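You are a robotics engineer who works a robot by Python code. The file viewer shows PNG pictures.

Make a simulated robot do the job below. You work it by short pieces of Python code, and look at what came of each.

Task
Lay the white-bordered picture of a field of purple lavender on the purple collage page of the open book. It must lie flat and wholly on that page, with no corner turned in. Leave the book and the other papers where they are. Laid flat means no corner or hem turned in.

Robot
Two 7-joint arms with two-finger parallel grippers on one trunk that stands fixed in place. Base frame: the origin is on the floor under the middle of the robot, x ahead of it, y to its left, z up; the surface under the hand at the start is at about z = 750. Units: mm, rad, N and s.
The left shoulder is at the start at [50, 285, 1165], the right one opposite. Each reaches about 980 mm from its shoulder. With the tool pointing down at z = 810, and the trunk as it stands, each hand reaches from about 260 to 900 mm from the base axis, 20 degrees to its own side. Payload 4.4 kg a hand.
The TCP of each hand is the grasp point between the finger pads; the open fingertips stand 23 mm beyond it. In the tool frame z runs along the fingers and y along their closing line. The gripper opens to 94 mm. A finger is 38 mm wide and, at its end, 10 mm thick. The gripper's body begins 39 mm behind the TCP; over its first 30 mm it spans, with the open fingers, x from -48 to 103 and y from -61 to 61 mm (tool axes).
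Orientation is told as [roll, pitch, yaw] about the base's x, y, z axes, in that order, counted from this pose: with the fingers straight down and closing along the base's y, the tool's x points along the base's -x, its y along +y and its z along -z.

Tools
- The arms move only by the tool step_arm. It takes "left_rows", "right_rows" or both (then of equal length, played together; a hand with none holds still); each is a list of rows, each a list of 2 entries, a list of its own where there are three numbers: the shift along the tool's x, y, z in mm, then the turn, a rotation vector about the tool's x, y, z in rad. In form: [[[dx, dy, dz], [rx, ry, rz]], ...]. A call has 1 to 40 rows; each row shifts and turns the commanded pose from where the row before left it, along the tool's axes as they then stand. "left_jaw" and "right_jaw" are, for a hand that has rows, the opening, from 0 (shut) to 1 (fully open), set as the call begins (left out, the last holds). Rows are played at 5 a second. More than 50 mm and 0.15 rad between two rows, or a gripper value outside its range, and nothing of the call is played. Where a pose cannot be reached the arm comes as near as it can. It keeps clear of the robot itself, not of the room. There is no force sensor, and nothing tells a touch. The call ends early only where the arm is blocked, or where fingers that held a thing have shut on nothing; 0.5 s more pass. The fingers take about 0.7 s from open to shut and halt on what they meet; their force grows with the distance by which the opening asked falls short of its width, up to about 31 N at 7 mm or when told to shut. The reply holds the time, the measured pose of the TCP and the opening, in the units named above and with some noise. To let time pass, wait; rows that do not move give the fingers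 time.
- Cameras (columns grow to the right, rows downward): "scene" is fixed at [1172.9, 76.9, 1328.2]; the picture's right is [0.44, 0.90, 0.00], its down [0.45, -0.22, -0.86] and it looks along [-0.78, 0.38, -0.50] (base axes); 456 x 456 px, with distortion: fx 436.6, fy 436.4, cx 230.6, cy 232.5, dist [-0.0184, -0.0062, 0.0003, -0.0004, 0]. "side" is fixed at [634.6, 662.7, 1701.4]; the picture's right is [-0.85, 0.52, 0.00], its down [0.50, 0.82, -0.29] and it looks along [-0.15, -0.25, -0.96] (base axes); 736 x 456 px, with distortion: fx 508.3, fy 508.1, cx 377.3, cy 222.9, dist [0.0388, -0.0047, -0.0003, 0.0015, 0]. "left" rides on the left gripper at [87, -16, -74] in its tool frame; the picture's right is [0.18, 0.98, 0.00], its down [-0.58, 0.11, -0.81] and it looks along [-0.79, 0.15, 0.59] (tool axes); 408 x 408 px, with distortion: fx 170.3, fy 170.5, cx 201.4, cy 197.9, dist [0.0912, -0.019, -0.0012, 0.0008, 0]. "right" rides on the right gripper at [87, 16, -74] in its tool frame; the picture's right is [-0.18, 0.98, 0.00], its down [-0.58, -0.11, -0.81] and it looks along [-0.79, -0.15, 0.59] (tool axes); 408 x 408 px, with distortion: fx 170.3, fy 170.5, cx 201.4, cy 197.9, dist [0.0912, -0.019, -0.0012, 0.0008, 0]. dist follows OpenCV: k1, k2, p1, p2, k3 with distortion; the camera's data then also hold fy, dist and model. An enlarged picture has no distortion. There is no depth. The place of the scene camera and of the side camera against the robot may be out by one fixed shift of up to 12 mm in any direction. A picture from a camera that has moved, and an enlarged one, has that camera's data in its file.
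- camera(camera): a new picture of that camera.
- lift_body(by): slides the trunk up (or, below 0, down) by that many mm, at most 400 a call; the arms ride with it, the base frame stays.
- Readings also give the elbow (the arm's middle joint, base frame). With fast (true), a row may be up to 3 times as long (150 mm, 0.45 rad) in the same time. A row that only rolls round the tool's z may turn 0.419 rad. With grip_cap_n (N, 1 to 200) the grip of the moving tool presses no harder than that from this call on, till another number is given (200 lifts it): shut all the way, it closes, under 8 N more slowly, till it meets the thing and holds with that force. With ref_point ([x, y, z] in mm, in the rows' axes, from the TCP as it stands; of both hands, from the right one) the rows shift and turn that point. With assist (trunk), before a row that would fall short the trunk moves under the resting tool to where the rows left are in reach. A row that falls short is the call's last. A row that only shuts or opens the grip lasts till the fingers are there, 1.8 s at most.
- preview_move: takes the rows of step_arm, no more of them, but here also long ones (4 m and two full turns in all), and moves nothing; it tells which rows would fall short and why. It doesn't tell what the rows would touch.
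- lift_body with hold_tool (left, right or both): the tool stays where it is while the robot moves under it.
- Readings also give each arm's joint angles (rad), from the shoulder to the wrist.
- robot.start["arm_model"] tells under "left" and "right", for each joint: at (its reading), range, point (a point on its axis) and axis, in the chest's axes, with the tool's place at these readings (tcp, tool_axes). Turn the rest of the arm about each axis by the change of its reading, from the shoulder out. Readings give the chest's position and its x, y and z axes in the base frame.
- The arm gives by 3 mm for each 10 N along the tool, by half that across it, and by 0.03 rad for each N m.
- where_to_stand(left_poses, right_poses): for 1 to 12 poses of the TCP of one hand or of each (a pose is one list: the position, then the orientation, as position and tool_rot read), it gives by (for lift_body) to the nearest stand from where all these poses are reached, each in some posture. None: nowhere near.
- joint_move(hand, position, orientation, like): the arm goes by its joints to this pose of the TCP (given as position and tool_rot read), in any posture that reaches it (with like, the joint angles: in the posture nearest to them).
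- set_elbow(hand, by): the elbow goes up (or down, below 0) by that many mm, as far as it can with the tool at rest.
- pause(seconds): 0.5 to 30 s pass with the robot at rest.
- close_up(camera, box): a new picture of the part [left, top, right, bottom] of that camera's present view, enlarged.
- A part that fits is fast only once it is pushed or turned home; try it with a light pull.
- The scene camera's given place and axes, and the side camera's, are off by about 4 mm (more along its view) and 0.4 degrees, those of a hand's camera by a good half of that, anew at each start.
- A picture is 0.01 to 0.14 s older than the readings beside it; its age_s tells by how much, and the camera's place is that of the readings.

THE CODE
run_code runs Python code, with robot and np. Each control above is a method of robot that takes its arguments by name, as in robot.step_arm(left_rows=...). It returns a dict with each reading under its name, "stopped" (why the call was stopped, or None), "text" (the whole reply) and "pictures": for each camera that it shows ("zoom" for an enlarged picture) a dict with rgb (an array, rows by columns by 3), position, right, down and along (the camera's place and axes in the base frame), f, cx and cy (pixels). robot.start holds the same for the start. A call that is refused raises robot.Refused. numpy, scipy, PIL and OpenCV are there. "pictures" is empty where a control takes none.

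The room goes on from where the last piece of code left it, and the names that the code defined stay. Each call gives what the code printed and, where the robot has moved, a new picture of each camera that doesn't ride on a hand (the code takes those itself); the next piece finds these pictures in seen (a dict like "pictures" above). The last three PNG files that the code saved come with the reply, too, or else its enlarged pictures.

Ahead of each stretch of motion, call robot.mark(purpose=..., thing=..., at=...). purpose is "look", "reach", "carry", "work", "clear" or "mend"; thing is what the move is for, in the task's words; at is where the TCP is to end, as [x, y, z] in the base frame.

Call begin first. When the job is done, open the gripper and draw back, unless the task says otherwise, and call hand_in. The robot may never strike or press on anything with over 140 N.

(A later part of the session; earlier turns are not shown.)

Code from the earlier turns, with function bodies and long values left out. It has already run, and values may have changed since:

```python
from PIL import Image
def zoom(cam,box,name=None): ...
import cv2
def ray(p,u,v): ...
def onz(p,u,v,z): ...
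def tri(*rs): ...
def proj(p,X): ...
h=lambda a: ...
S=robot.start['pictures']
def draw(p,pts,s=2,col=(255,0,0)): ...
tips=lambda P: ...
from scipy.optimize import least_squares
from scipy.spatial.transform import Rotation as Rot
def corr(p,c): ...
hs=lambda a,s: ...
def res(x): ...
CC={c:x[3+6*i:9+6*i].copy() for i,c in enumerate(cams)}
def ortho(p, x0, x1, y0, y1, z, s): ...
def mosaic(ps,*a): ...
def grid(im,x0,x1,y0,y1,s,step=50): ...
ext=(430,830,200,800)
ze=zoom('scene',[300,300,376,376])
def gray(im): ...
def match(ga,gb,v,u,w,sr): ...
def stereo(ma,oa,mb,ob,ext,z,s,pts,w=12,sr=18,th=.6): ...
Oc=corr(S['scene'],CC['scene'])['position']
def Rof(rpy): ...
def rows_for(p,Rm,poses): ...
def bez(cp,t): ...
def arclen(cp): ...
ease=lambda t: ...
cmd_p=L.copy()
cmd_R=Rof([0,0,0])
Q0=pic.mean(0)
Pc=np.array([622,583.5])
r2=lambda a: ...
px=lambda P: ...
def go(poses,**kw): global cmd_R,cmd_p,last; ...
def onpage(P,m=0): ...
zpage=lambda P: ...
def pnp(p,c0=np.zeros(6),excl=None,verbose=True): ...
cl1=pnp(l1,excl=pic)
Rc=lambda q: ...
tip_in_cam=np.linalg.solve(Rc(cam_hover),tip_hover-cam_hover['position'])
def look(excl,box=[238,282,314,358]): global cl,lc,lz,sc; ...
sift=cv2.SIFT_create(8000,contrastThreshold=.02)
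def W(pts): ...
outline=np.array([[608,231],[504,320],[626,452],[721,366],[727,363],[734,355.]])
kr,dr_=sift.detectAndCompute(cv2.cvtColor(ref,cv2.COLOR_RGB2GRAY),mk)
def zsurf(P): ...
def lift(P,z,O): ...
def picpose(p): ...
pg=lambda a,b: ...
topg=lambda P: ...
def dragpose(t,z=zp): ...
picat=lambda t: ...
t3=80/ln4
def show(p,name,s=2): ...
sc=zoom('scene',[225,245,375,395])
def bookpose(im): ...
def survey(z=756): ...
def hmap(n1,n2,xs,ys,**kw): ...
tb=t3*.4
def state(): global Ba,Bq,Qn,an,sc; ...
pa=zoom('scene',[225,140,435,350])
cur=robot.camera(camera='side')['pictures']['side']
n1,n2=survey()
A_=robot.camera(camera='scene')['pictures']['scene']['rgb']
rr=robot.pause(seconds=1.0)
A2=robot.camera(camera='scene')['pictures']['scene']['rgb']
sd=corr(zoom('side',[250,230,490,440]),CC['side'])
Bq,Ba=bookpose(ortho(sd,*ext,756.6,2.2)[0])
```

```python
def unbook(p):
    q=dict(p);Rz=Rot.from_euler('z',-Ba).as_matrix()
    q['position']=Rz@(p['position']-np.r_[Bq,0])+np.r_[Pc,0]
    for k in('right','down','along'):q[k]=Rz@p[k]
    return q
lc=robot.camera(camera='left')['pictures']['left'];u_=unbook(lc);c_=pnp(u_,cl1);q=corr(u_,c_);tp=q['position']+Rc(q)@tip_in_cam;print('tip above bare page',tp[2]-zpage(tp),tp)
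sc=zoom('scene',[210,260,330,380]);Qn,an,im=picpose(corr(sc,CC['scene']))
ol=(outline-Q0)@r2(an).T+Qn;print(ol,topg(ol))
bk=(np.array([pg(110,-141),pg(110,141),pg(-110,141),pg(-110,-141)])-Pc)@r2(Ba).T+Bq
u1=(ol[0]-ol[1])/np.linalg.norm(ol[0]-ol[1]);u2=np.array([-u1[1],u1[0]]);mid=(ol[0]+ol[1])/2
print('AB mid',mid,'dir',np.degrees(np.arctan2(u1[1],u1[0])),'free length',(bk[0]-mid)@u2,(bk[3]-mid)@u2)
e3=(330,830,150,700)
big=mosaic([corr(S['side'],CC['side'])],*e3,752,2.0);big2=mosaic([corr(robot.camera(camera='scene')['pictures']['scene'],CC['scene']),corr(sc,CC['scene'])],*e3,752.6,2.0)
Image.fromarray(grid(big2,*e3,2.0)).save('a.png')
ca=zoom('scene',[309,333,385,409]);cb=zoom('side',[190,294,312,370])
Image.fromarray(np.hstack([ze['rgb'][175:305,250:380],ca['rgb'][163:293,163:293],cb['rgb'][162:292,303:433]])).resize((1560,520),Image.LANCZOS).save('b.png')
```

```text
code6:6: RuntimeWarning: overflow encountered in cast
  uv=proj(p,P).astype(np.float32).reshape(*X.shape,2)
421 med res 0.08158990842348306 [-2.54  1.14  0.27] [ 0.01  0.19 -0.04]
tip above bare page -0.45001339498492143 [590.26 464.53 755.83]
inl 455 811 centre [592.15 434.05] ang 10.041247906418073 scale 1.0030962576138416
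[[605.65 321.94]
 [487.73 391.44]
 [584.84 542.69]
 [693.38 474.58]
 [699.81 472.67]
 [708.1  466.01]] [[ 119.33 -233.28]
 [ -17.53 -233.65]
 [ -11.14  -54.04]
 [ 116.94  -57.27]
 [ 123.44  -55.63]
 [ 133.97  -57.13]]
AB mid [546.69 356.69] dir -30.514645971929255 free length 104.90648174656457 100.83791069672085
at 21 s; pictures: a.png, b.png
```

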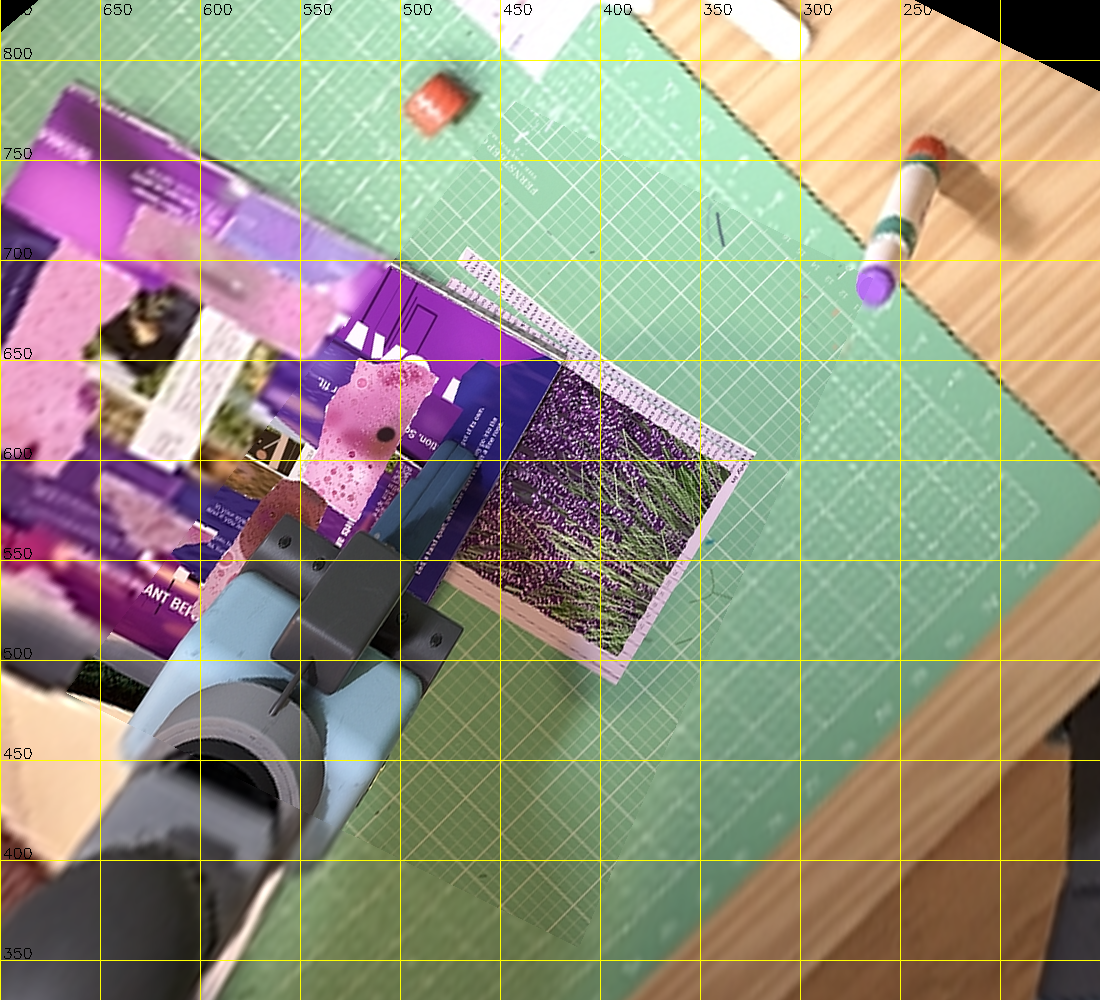

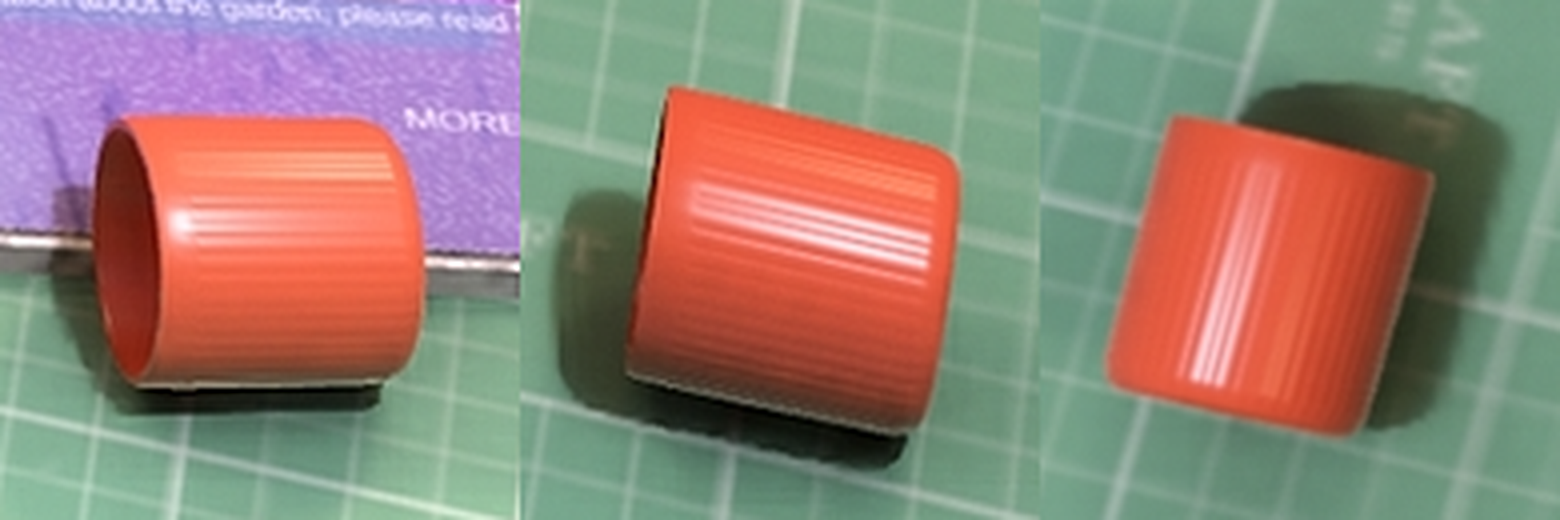

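```python
yawp=np.arctan2(u1[1],u1[0]);Rp=Rof([0,0,yawp])
G=mid+41*u2+2*u1+[0.2,1.8]
robot.mark(purpose='mend',thing='picture of a field of purple lavender',at=[float(G[0]),float(G[1]),775])
p0=cmd_p.copy()
go([(p0+[0,0,2],cmd_R),(p0+[0,0,7],cmd_R),(p0+np.r_[-3*u2,15],cmd_R)])
f,ln=arclen([cmd_p,cmd_p+np.r_[-20*u2,10],np.r_[G,803],np.r_[G,781]])
go([(f(ease(i/7)),Rp) for i in range(1,8)],left_jaw=64/94)
state()
show(zoom('scene',[215,270,305,360]),'b.png')
```

```text
cmd [592.95 473.07 793.8 ] stopped None
t: 23.0
left_position: [595.3, 473.7, 795.0]
left_tool_rot: [-0.001, 0.001, -0.576]
left_width: 0.0
left_joint angles: [0.761, 0.99, -0.93, 1.555, 1.162, -1.491, -0.131]
left_elbow: [225.9, 625.7, 996.4]
right_position: [584.3, 83.7, 1019.5]
right_tool_rot: [0.0, 0.001, -0.001]
right_width: 94.0
right_joint angles: [1.553, 0.082, -1.508, 1.415, -1.597, 1.63, -1.808]
right_elbow: [468.9, -301.0, 1160.6]
left joints allow a turn about the tool's z of: [2.793, -3.665]
trunk travel left (down, up): [-244.0, 319.0]
chest position: [-0.5, -0.2, 1164.6]
chest axes: [[1.0, 0.0, 0.0], [0.0, 1.0, 0.0], [0.0, 0.0, 1.0]]
cmd [569.43 392.8  781.  ] stopped None
t: 24.6
left_position: [571.2, 394.0, 782.4]
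left_tool_rot: [0.0, 0.0, -0.532]
left_width: 63.5
left_joint angles: [0.726, 0.923, -0.953, 1.684, 1.094, -1.52, 0.084]
left_elbow: [234.8, 613.9, 972.9]
right_position: [584.4, 83.7, 1019.4]
right_tool_rot: [0.0, 0.001, -0.001]
right_width: 94.0
right_joint angles: [1.553, 0.082, -1.508, 1.415, -1.597, 1.63, -1.808]
right_elbow: [468.9, -301.0, 1160.6]
left joints allow a turn about the tool's z of: [3.142, -3.491]
trunk travel left (down, up): [-244.0, 319.0]
chest position: [-0.4, -0.2, 1164.6]
chest axes: [[1.0, 0.0, -0.0001], [0.0, 1.0, 0.0], [0.0001, 0.0, 1.0]]
book inl 731 page centre shift [ 2.62 10.27] [-2.98 10.16] ang 1.2231498286112266
inl 175 266 centre [595.25 433.86] ang 7.563502134674121 scale 0.9970673746164859
picture centre in page axes [  53.31 -142.33]
at 25 s; pictures: scene, side, a.png, c.png, b.png
```

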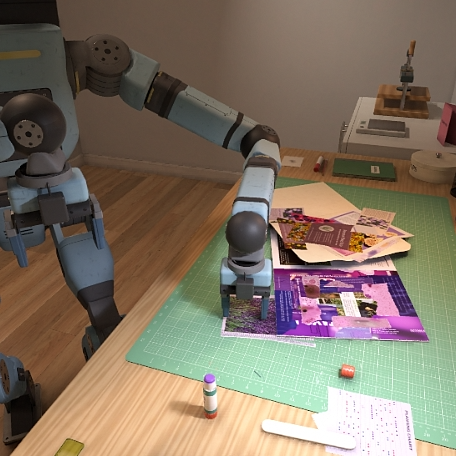

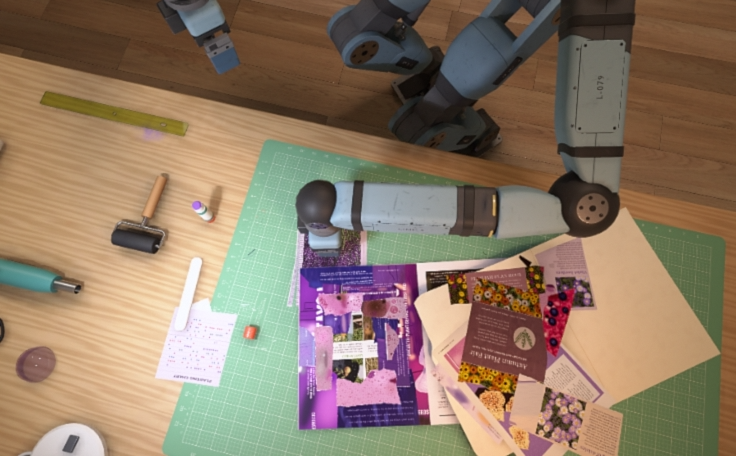

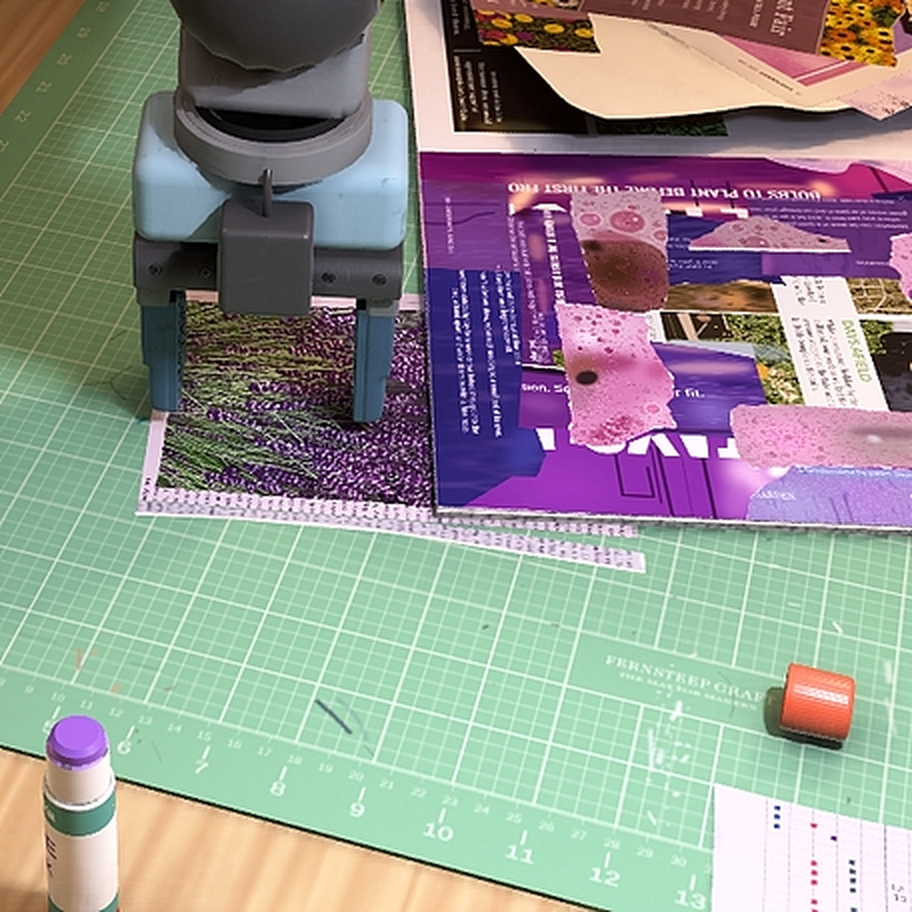

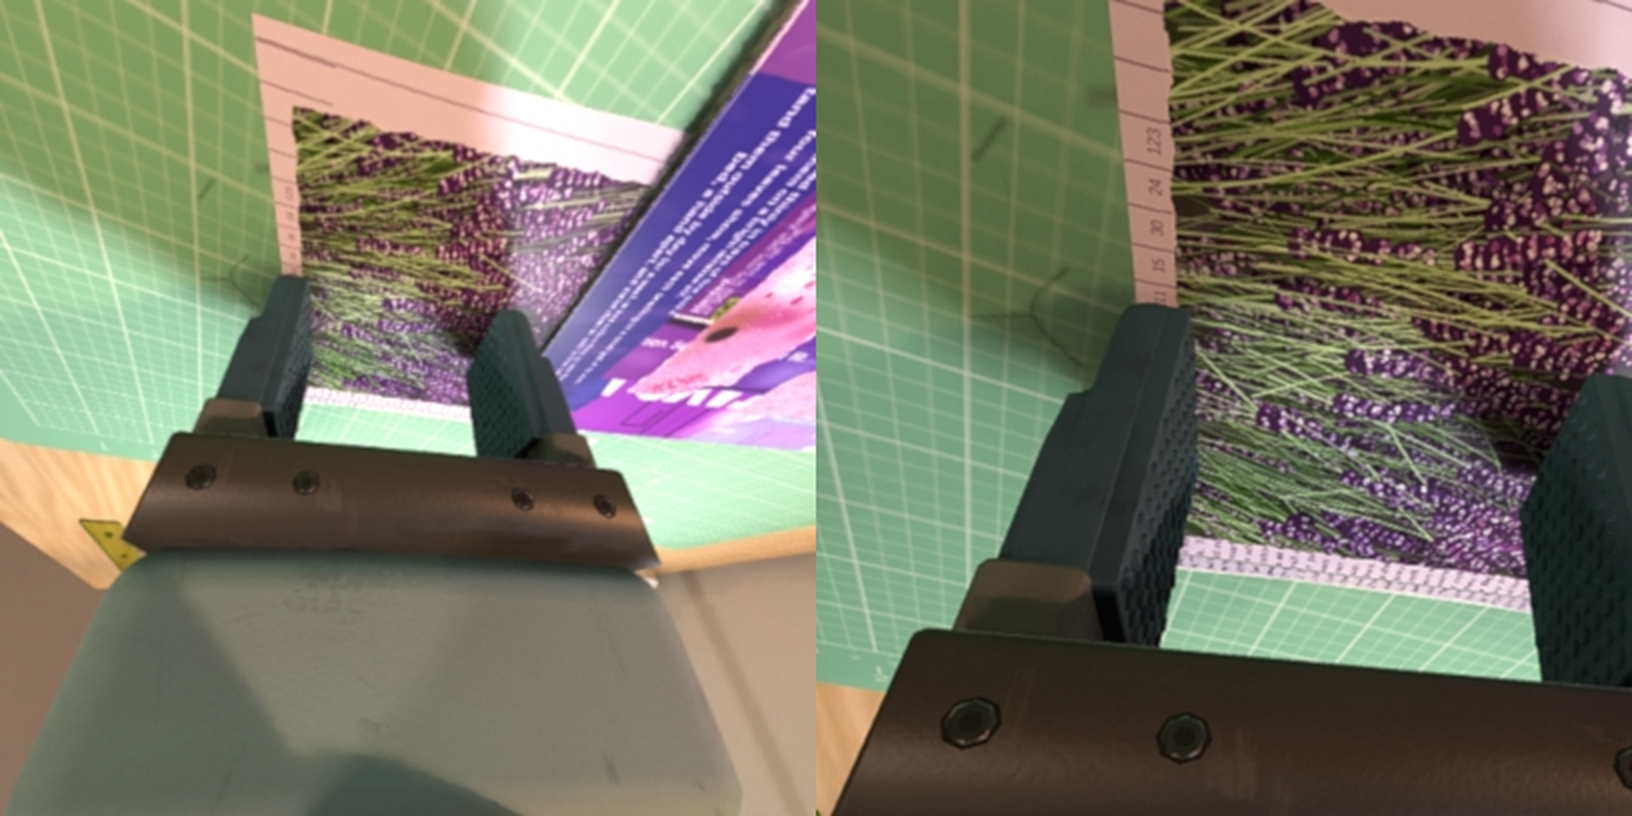

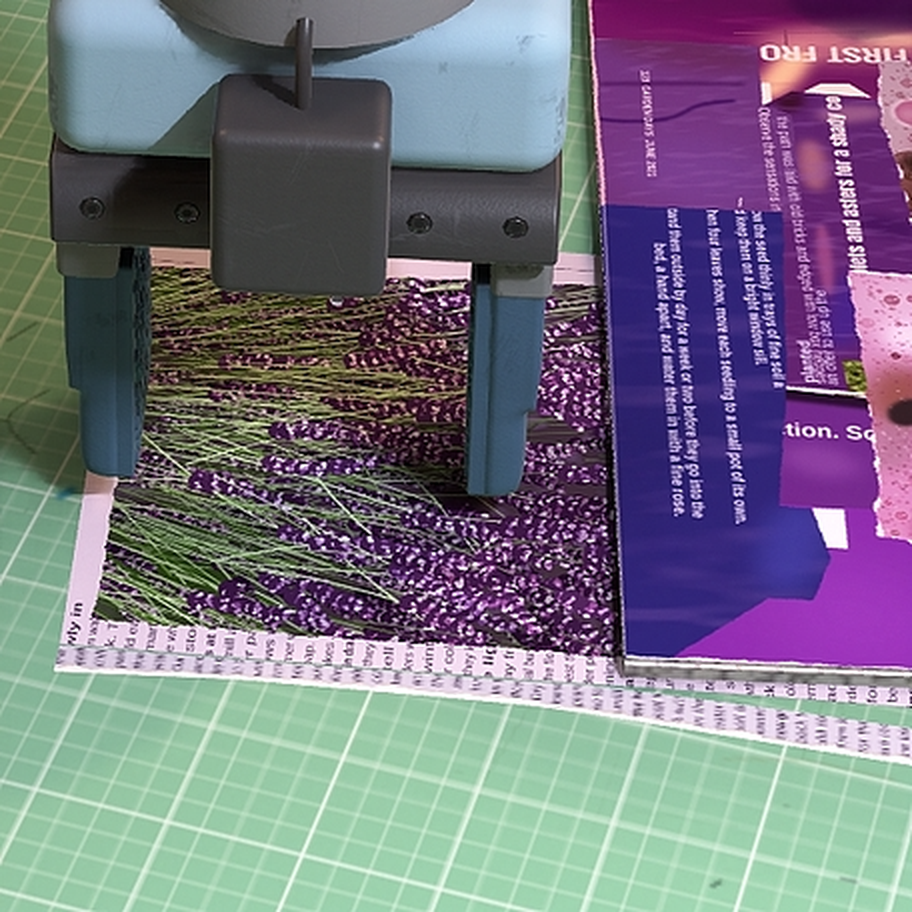

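```python
def pnp2(p,refim,zf,inside,z0,O,c0=cl1):
    Gr=gray(refim);c=c0.copy()
    for sr in(20,8,5):
        q=corr(p,c);im,m=ortho(q,*ext,z0,2.2);gb=gray(im);me=cv2.erode(m.astype(np.uint8),np.ones((35,35),np.uint8))>0
        Xs=[];us=[]
        for v in range(30,im.shape[0]-30,10):
            for u in range(30,im.shape[1]-30,10):
                P=np.array([ext[1]-v/2.2,ext[3]-u/2.2,z0])
                if not me[v,u] or not inside(P) or np.linalg.norm(P-q['position'])>200:continue
                mm=match(Gr,gb,v,u,12,sr)
                if mm is None or mm[2]<.7:continue
                us.append(proj(q,P-[mm[0]/2.2,mm[1]/2.2,0])[0]);d=P-O;Xs.append(O+d*(zf(P)-O[2])/d[2])
        Xs=np.array(Xs);us=np.array(us);dd=np.linalg.norm(Xs-q['position'],axis=1)[:,None]
        so=least_squares(lambda c:np.r_[((proj(corr(p,c),Xs)-us)/p['f']*dd/.15).ravel(),c[3:]/.01],c,loss='soft_l1',x_scale=[1]*3+[.01]*3);c=so.x
    print(len(Xs),'med res',np.median(abs(so.fun))*.15,c[:3],np.degrees(c[3:]))
    q=corr(p,c);tp=q['position']+Rc(q)@tip_in_cam;return tp,q
zpic=lambda P:zpage(P)-3.75+0.3
scz=corr(zoom('scene',[215,270,305,360]),CC['scene']);refim,_=ortho(scz,*ext,752.8,2.2)
ins=lambda P:cv2.pointPolygonTest(np.float32(ol),(P[0],P[1]),True)>2 and (P[:2]-mid)@u2<94
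lc=robot.camera(camera='left')['pictures']['left'];tp,q=pnp2(lc,refim,zpic,ins,752.8,Oc)
print(tp,'above picture',tp[2]-zpic(tp),'along',(tp[:2]-mid)@u2,(tp[:2]-mid)@u1)
show(zoom('side',[465,215,587,291]),'a.png');show(zoom('scene',[235,170,345,280]),'b.png')
```

```text
195 med res 0.06478746460409658 [-2.6   1.83  2.07] [-0.34  0.35  0.02]
[570.08 391.44 760.22] above picture 7.36740545352211 along 41.81361788749896 2.511119159502166
at 25 s; pictures: a.png, b.png
```

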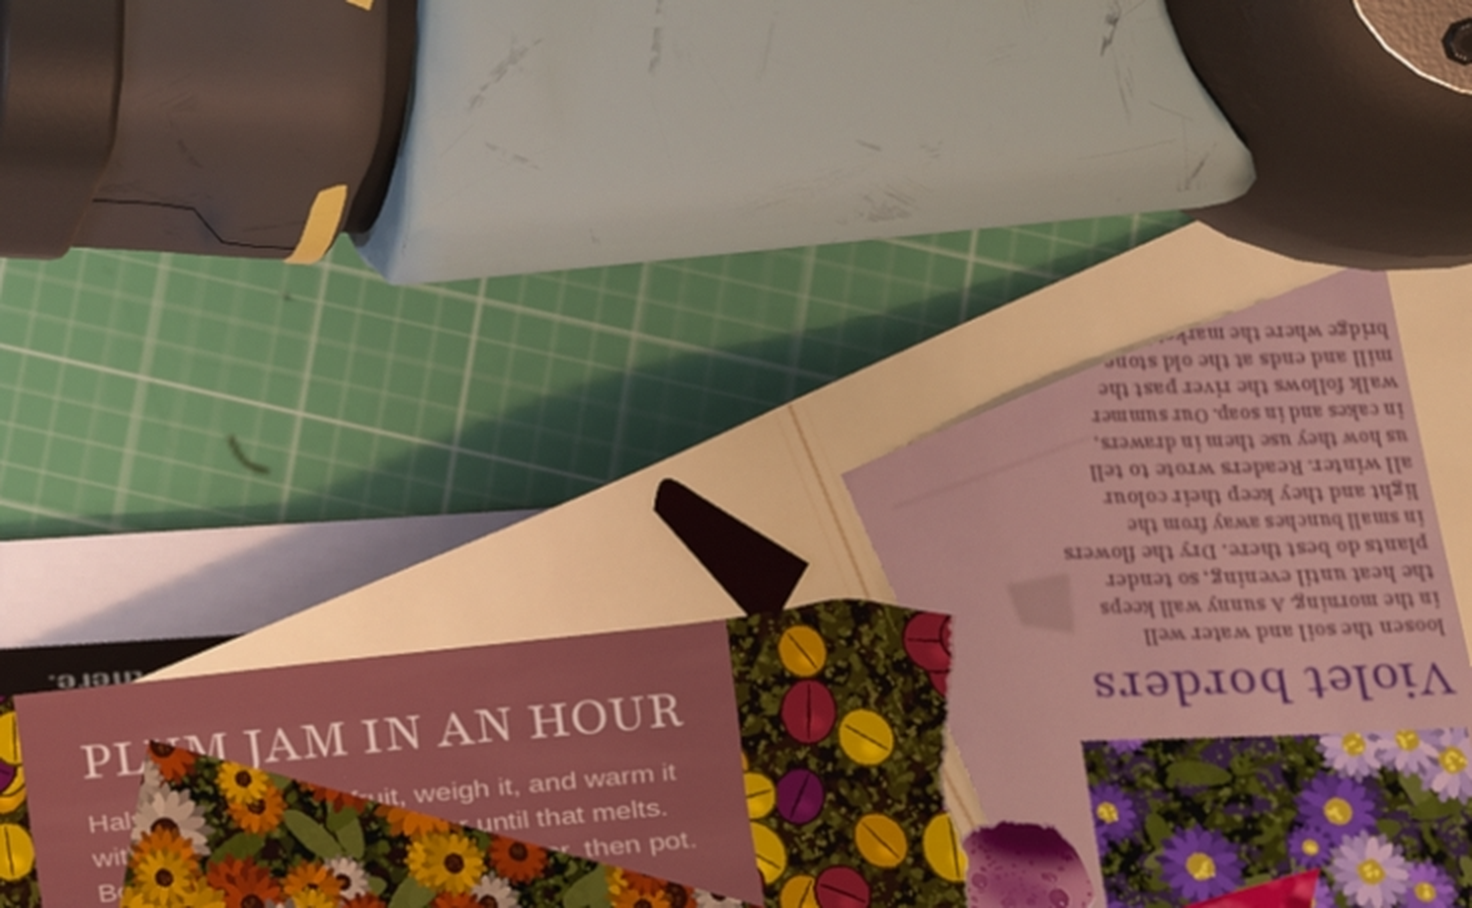

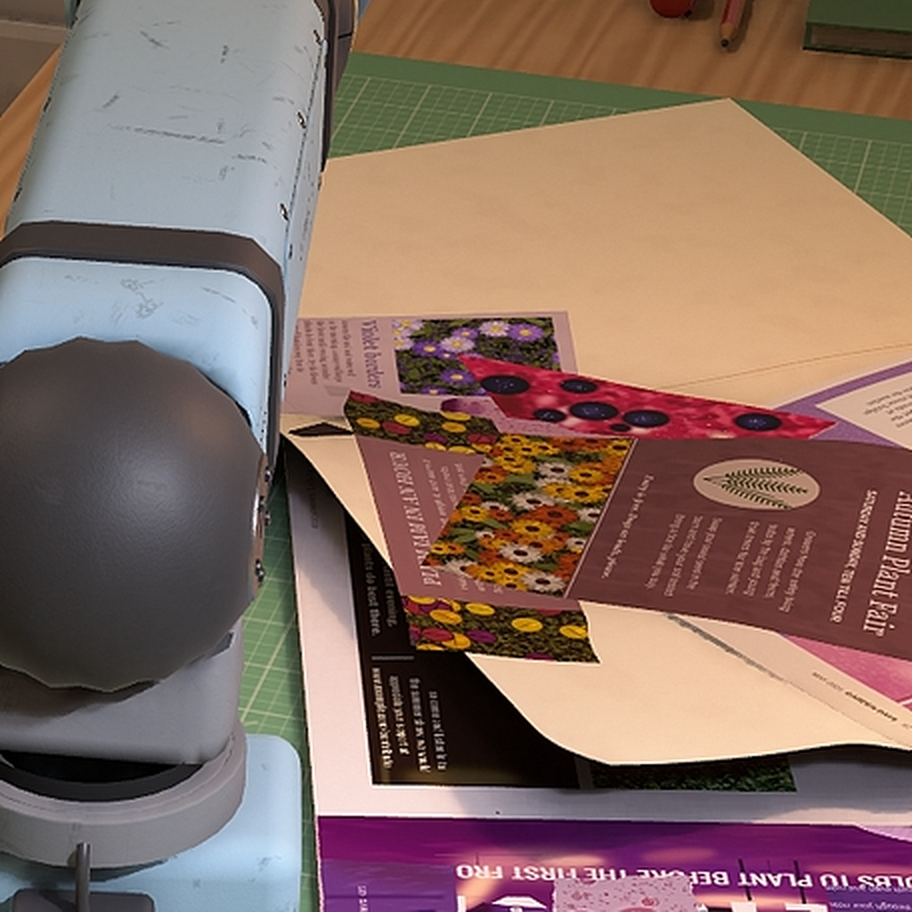

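```python
p0=cmd_p.copy()
go([(p0-[0,0,d],Rp) for d in(3.5,6,7.3,8.0)])
lc=robot.camera(camera='left')['pictures']['left'];tp,q=pnp2(lc,refim,zpic,ins,752.8,Oc)
print(tp,'above picture',tp[2]-zpic(tp),'along',(tp[:2]-mid)@u2,(tp[:2]-mid)@u1)
show(zoom('scene',[215,270,305,360]),'b.png')
```

```text
cmd [569.43 392.8  773.  ] stopped None
t: 25.6
left_position: [570.9, 393.6, 775.0]
left_tool_rot: [0.002, 0.0, -0.532]
left_width: 63.5
left_joint angles: [0.719, 0.918, -0.956, 1.674, 1.086, -1.51, 0.08]
left_elbow: [237.1, 608.5, 970.4]
right_position: [584.0, 83.6, 1019.8]
right_tool_rot: [0.0, 0.001, -0.001]
right_width: 94.0
right_joint angles: [1.553, 0.082, -1.508, 1.415, -1.597, 1.63, -1.808]
right_elbow: [468.9, -301.0, 1160.6]
left joints allow a turn about the tool's z of: [3.142, -3.491]
trunk travel left (down, up): [-244.0, 319.0]
chest position: [-0.9, -0.3, 1164.6]
chest axes: [[1.0, 0.0, 0.0004], [0.0, 1.0, 0.0002], [-0.0004, -0.0002, 1.0]]
194 med res 0.06387794090665541 [-1.93  1.91  1.22] [-0.21  0.35  0.1 ]
[569.92 391.72 753.45] above picture 0.588399280003614 along 41.97315493908121 2.229094284112584
at 26 s; pictures: scene, side, b.png
```

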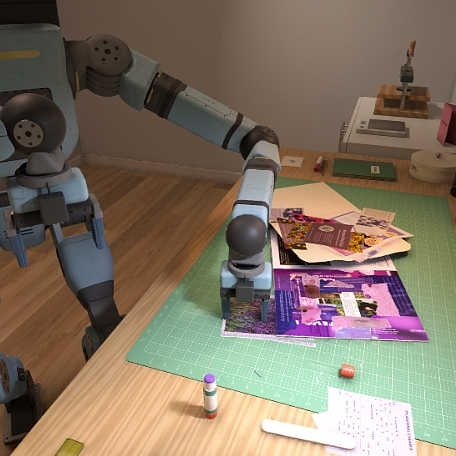

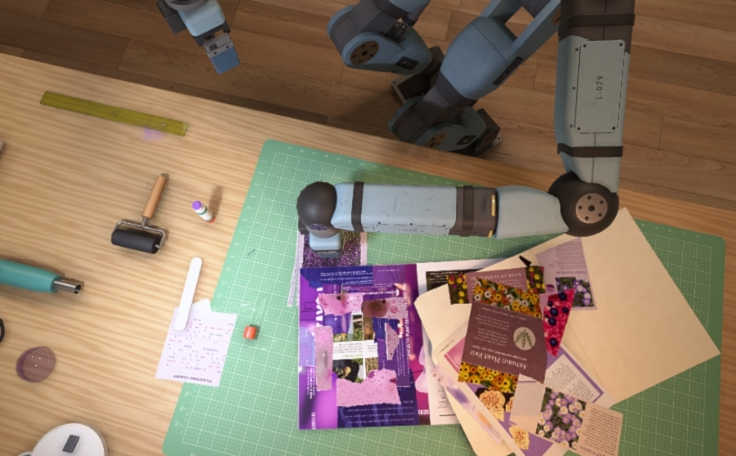

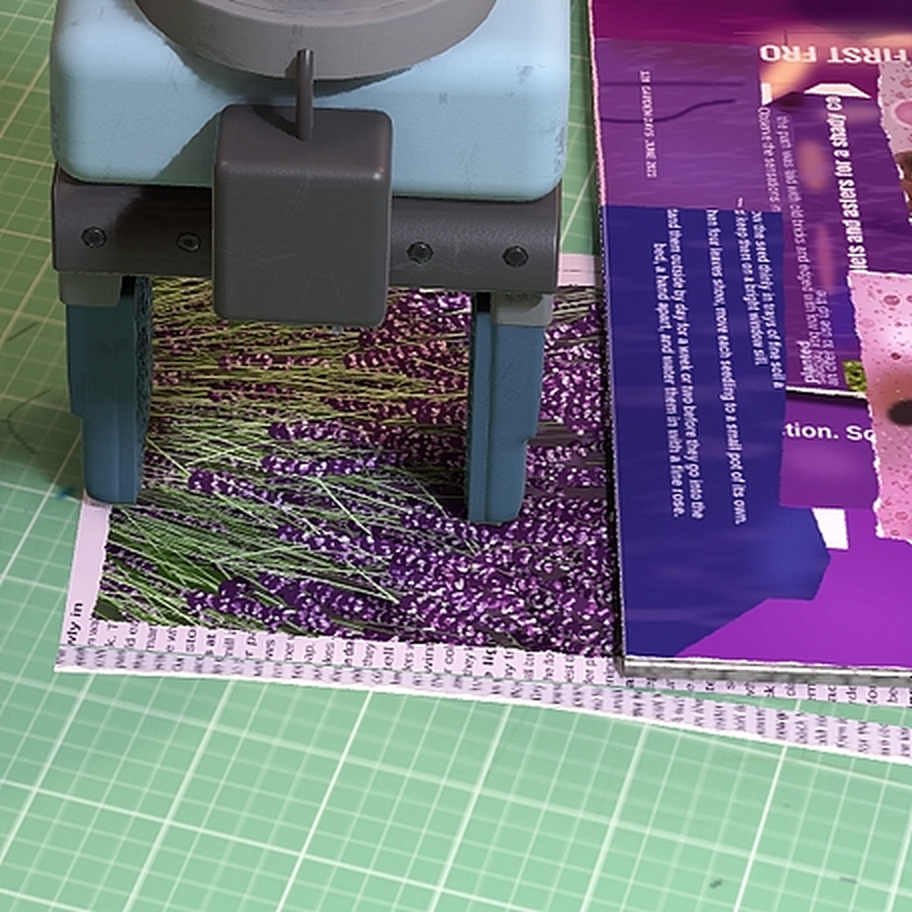

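```python
go([(cmd_p,cmd_R)],left_jaw=14/94,grip_cap_n=7)
show(zoom('scene',[210,265,330,385]),'b.png')
lc=robot.camera(camera='left')['pictures']['left'];lz=zoom('left',[100,20,300,220])
Image.fromarray(np.hstack([lc['rgb'],lz['rgb']])).resize((1632,816),Image.LANCZOS).save('c.png')
```

```text
cmd [569.43 392.8  773.  ] stopped None
t: 29.5
left_position: [570.4, 393.3, 775.0]
left_tool_rot: [0.002, 0.0, -0.532]
left_width: 11.9
left_joint angles: [0.719, 0.92, -0.956, 1.676, 1.086, -1.51, 0.082]
left_elbow: [237.1, 608.5, 970.4]
right_position: [584.1, 83.6, 1019.6]
right_tool_rot: [0.0, 0.001, -0.001]
right_width: 94.0
right_joint angles: [1.553, 0.082, -1.508, 1.415, -1.597, 1.63, -1.808]
right_elbow: [468.9, -301.0, 1160.6]
left joints allow a turn about the tool's z of: [3.142, -3.491]
trunk travel left (down, up): [-244.0, 319.0]
chest position: [-0.7, -0.4, 1164.6]
chest axes: [[1.0, 0.0, 0.0002], [0.0, 1.0, 0.0002], [-0.0002, -0.0002, 1.0]]
at 30 s; pictures: scene, side, b.png, c.png
```

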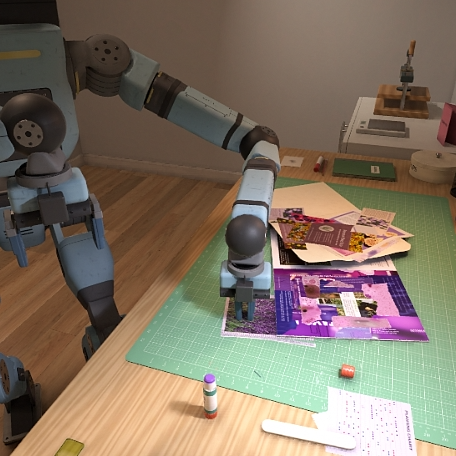

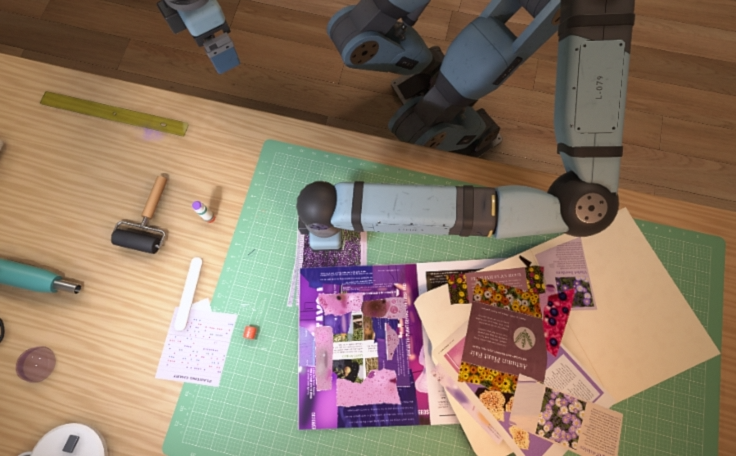

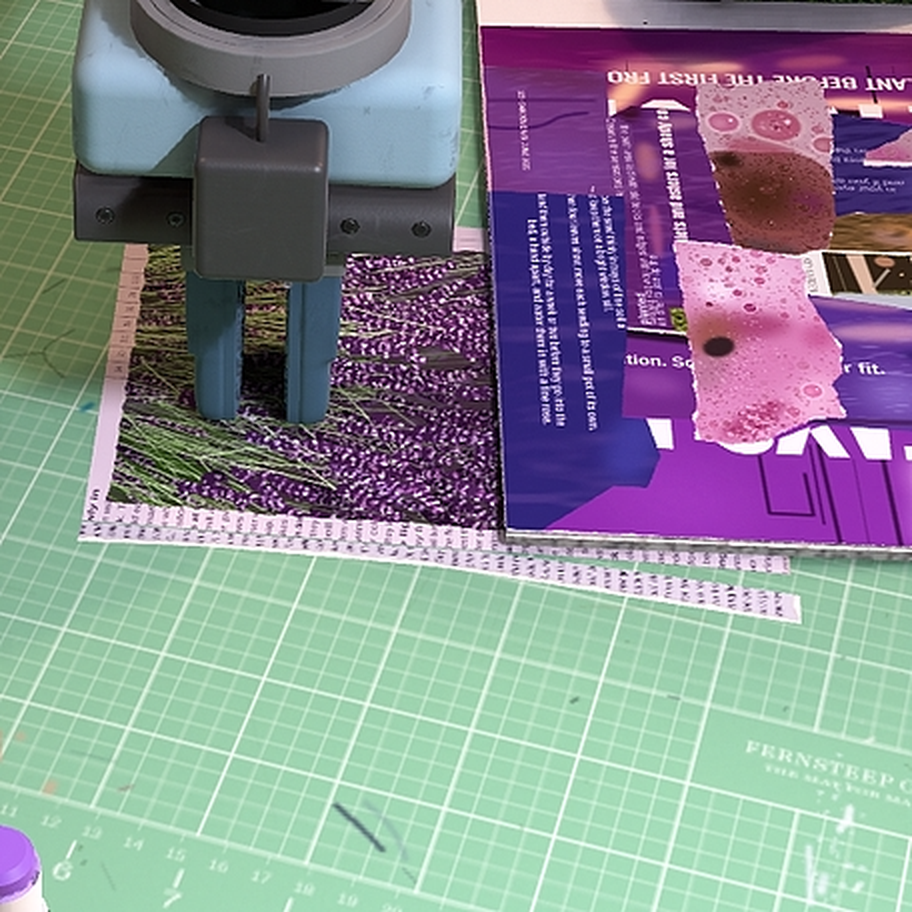

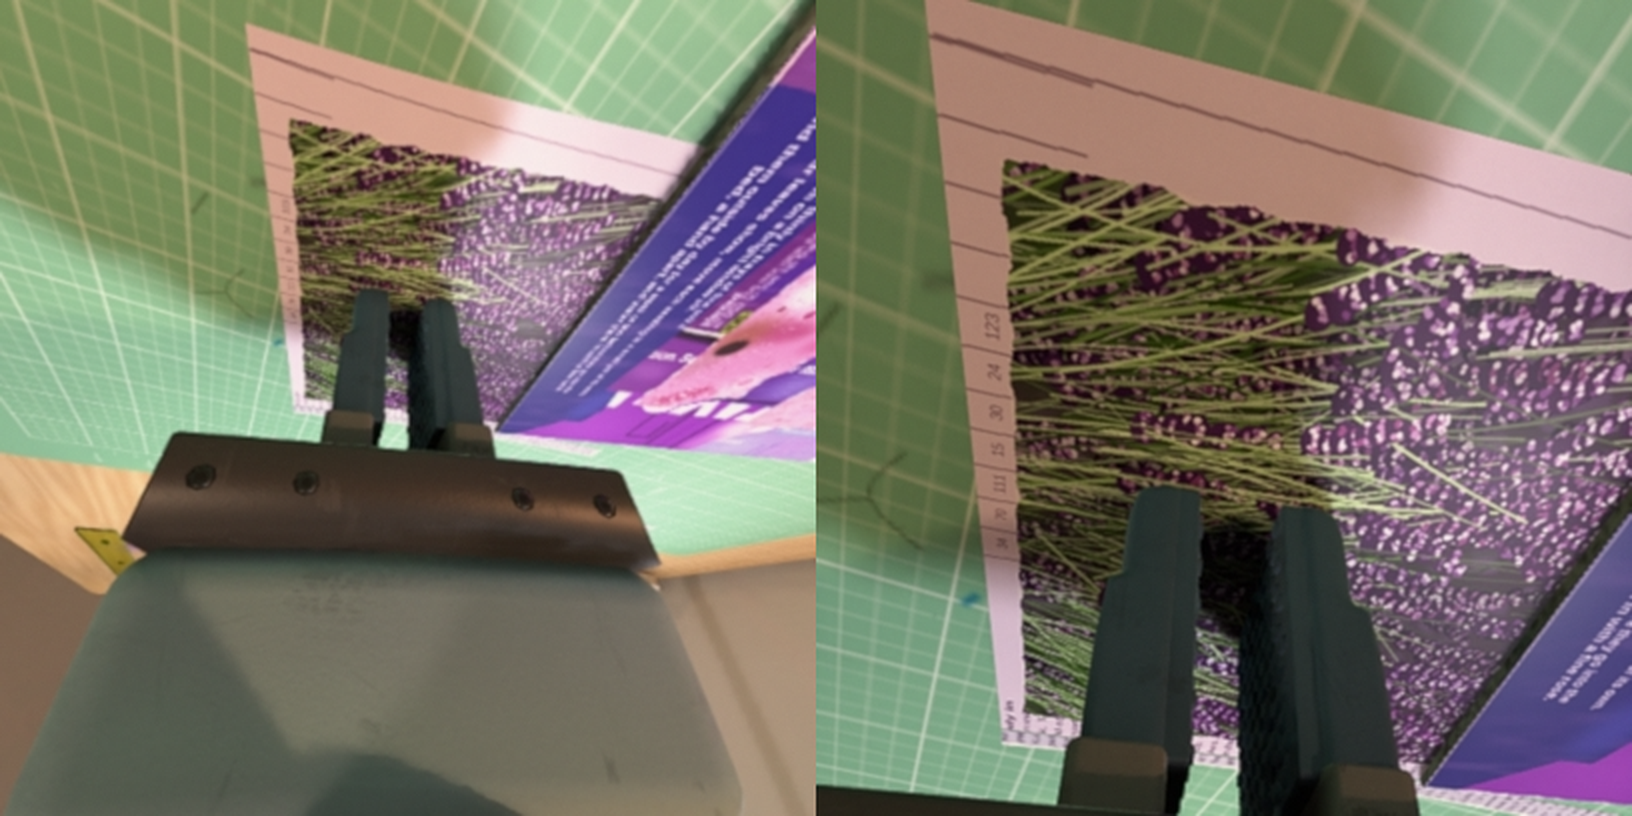

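```python
p0=cmd_p.copy();dv=np.array([-.56,-.83,0])
robot.mark(purpose='mend',thing='picture of a field of purple lavender',at=[float(v) for v in p0+100*dv])
go([(p0+dv*35*ease(i/7)-[0,0,.7],cmd_R) for i in range(1,8)])
def picpose(p,z=752.7):
    im,m=ortho(p,*extB,z,2.2);k,d=sift.detectAndCompute(cv2.cvtColor(im,cv2.COLOR_RGB2GRAY),None)
    ms=[a for a,b in cv2.BFMatcher().knnMatch(dr_,d,k=2) if a.distance<.75*b.distance]
    A=lift(W([kr[a.queryIdx].pt for a in ms]),752.6,Oc);pts=np.array([k[a.trainIdx].pt for a in ms]);B=np.stack([extB[1]-pts[:,1]/2.2,extB[3]-pts[:,0]/2.2],1)
    M,inl=cv2.estimateAffinePartial2D(A,B,ransacReprojThreshold=1.5)
    ang=np.arctan2(M[1,0],M[0,0]);Q=M[:,:2]@Q0+M[:,2];print('inl',inl.sum(),len(ms),'centre',Q,'ang',np.degrees(ang),'scale',np.hypot(M[0,0],M[1,0]))
    return Q,ang,im
extB=(280,800,100,760)
print('before');Qb,ab,_=picpose(scz)
state()
```

```text
cmd [549.83 363.75 772.3 ] stopped None
t: 31.2
left_position: [550.8, 364.9, 775.7]
left_tool_rot: [0.003, -0.001, -0.533]
left_width: 14.4
left_joint angles: [0.698, 0.909, -0.965, 1.751, 1.061, -1.525, 0.159]
left_elbow: [231.7, 605.9, 966.6]
right_position: [584.1, 83.6, 1019.6]
right_tool_rot: [0.0, 0.001, -0.001]
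right_width: 94.0
right_joint angles: [1.553, 0.082, -1.508, 1.415, -1.597, 1.63, -1.808]
right_elbow: [468.9, -301.0, 1160.6]
left joints allow a turn about the tool's z of: [3.142, -3.316]
trunk travel left (down, up): [-244.0, 319.0]
chest position: [-0.7, -0.3, 1164.6]
chest axes: [[1.0, 0.0, 0.0002], [0.0, 1.0, 0.0001], [-0.0002, -0.0001, 1.0]]
before
inl 382 404 centre [591.33 434.3 ] ang 10.562893966772037 scale 1.0005334686616054
book inl 739 page centre shift [ 2.59 10.31] [-3.03 10.19] ang 1.2205987258840092
inl 355 392 centre [572.   405.85] ang 10.430378257698852 scale 1.0026630423172744
picture centre in page axes [  47.6  -178.28]
at 32 s; pictures: scene, side, a.png, c.png
```

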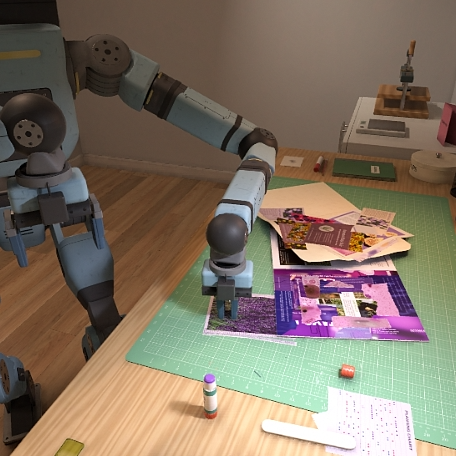

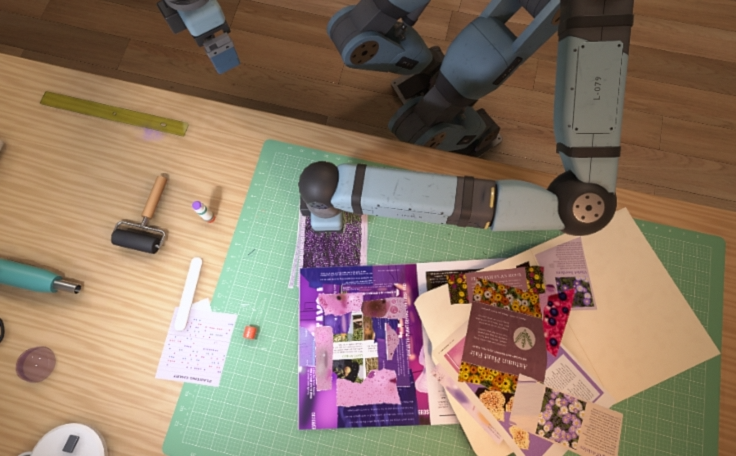

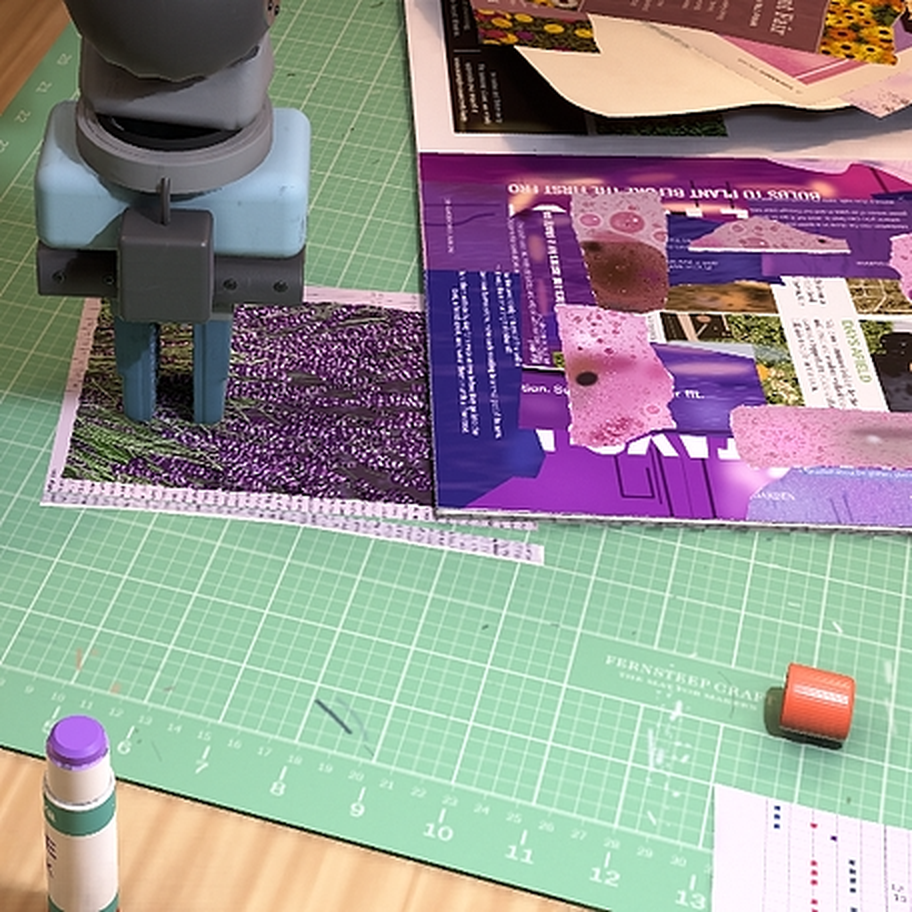

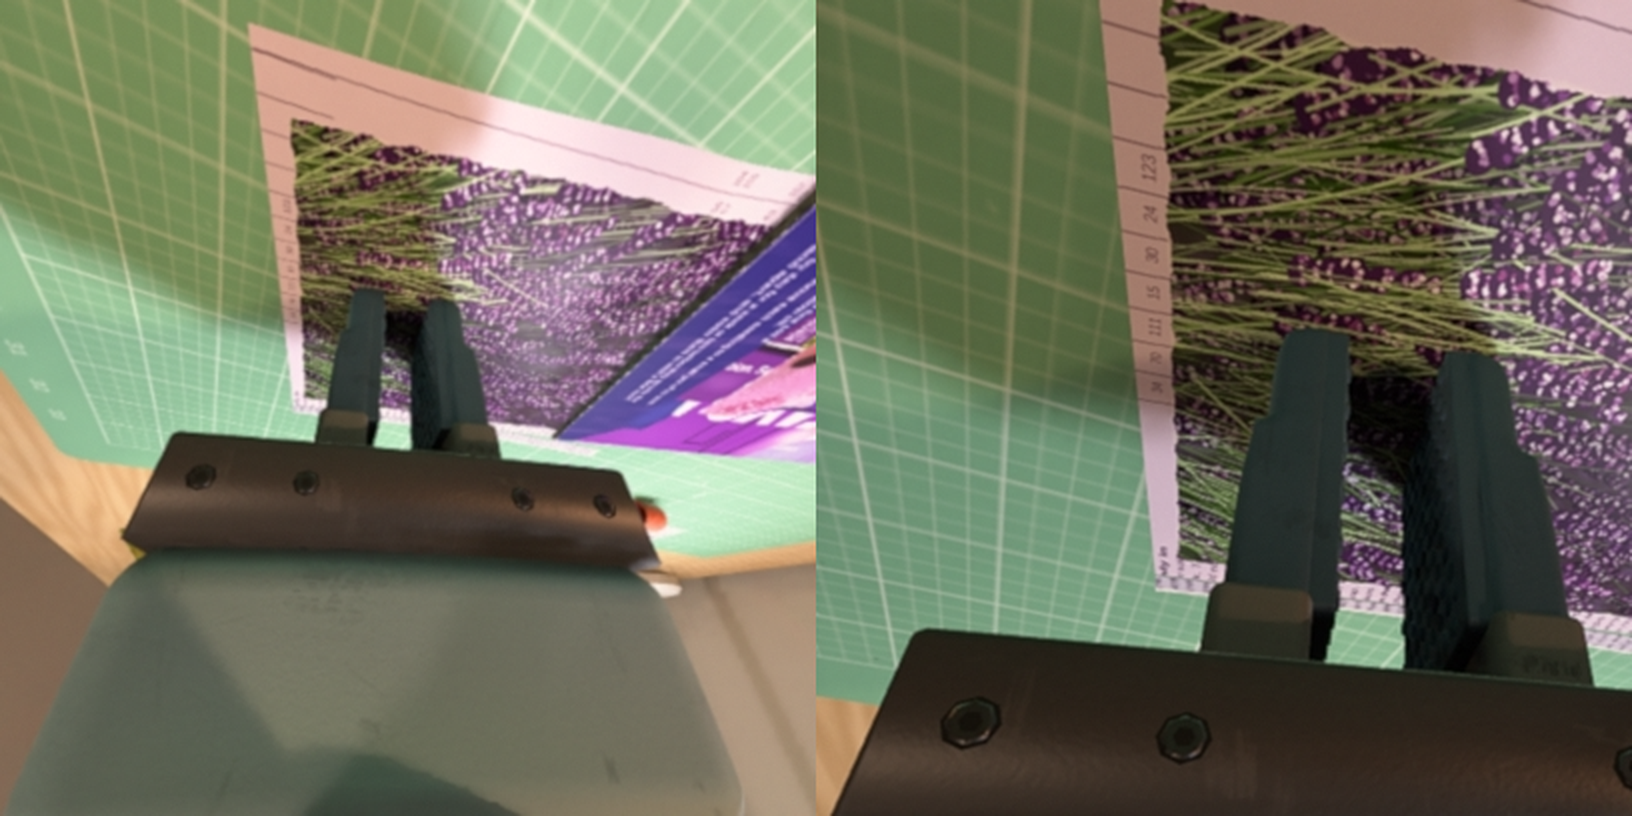

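```python
eT=(280,680,0,500)
ta=corr(S['side'],CC['side']);tb_=corr(zoom('scene',[70,250,200,380]),CC['scene'])
i1,_=ortho(ta,*eT,750,2);i2,_=ortho(tb_,*eT,750,2)
Image.fromarray(np.hstack([grid(i1,*eT,2),grid(i2,*eT,2)])).save('a.png')
am=robot.start['arm_model']['left']
def fk(qj):
    T=np.eye(4);pts=[]
    for a0,P,ax,qq in zip(am['at'],am['point'],am['axis'],qj):
        pts.append(T[:3,:3]@P+T[:3,3])
        Rr=Rot.from_rotvec(np.array(ax)/np.linalg.norm(ax)*(qq-a0)).as_matrix();M=np.eye(4);M[:3,:3]=Rr;M[:3,3]=np.array(P)-Rr@P;T=T@M
    o=np.array([0,0,1165.])
    return T[:3,:3]@am['tcp']+T[:3,3]+o,T[:3,:3]@np.array(am['tool_axes']).T,np.array(pts)+o
print(fk(last['left_joint angles'])[0])
def Rside(head,dip):
    n=np.array([np.cos(head),np.sin(head),0]);z=n*np.cos(dip)-[0,0,np.sin(dip)];y=n*np.sin(dip)+[0,0,np.cos(dip)]
    return np.stack([np.cross(y,z),y,z],1)
n45=np.array([1,1,0])/2**.5
for xy in([440,175],[410,205],[380,235]):
  for dip in(15,25):
    Rg=Rside(np.pi/4,np.radians(dip));Pg=np.r_[xy,752]-15*n45
    ps=[(np.r_[np.array(xy)+80,776.],Rside(np.pi/4,np.pi/2)),(Pg+[20,20,80],Rside(np.pi/4,1.2)),(Pg-40*Rg[:,2]+[0,0,30],Rside(np.pi/4,.6)),(Pg-40*Rg[:,2],Rg),(Pg,Rg),(Pg+[30,30,120],Rside(np.pi/4,1)),(np.array([600,560,970.]),Rside(np.radians(60),np.pi/2))]
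    print(xy,dip,robot.preview_move(left_rows=rows_for(cmd_p,cmd_R,ps))['text'])
```

```text
[551.38 364.57 775.03]
[440, 175] 15 every row is in reach
[440, 175] 25 every row is in reach
[410, 205] 15 left hand would fall short: row 4, 5 (row 4: joint 3, 6 at its end (1 is at the shoulder); short by 7.0 mm and 0.087 rad; another posture of the arm reaches the last pose; with assist the robot looks for a place from which the rows are in reach)
[410, 205] 25 every row is in reach
[380, 235] 15 left hand would fall short: row 4, 5 (row 4: joint 3, 6 at its end (1 is at the shoulder); short by 15.0 mm and 0.157 rad; another posture of the arm reaches the last pose; with assist the robot looks for a place from which the rows are in reach)
[380, 235] 25 every row is in reach
at 32 s; pictures: scene, side, a.png
```

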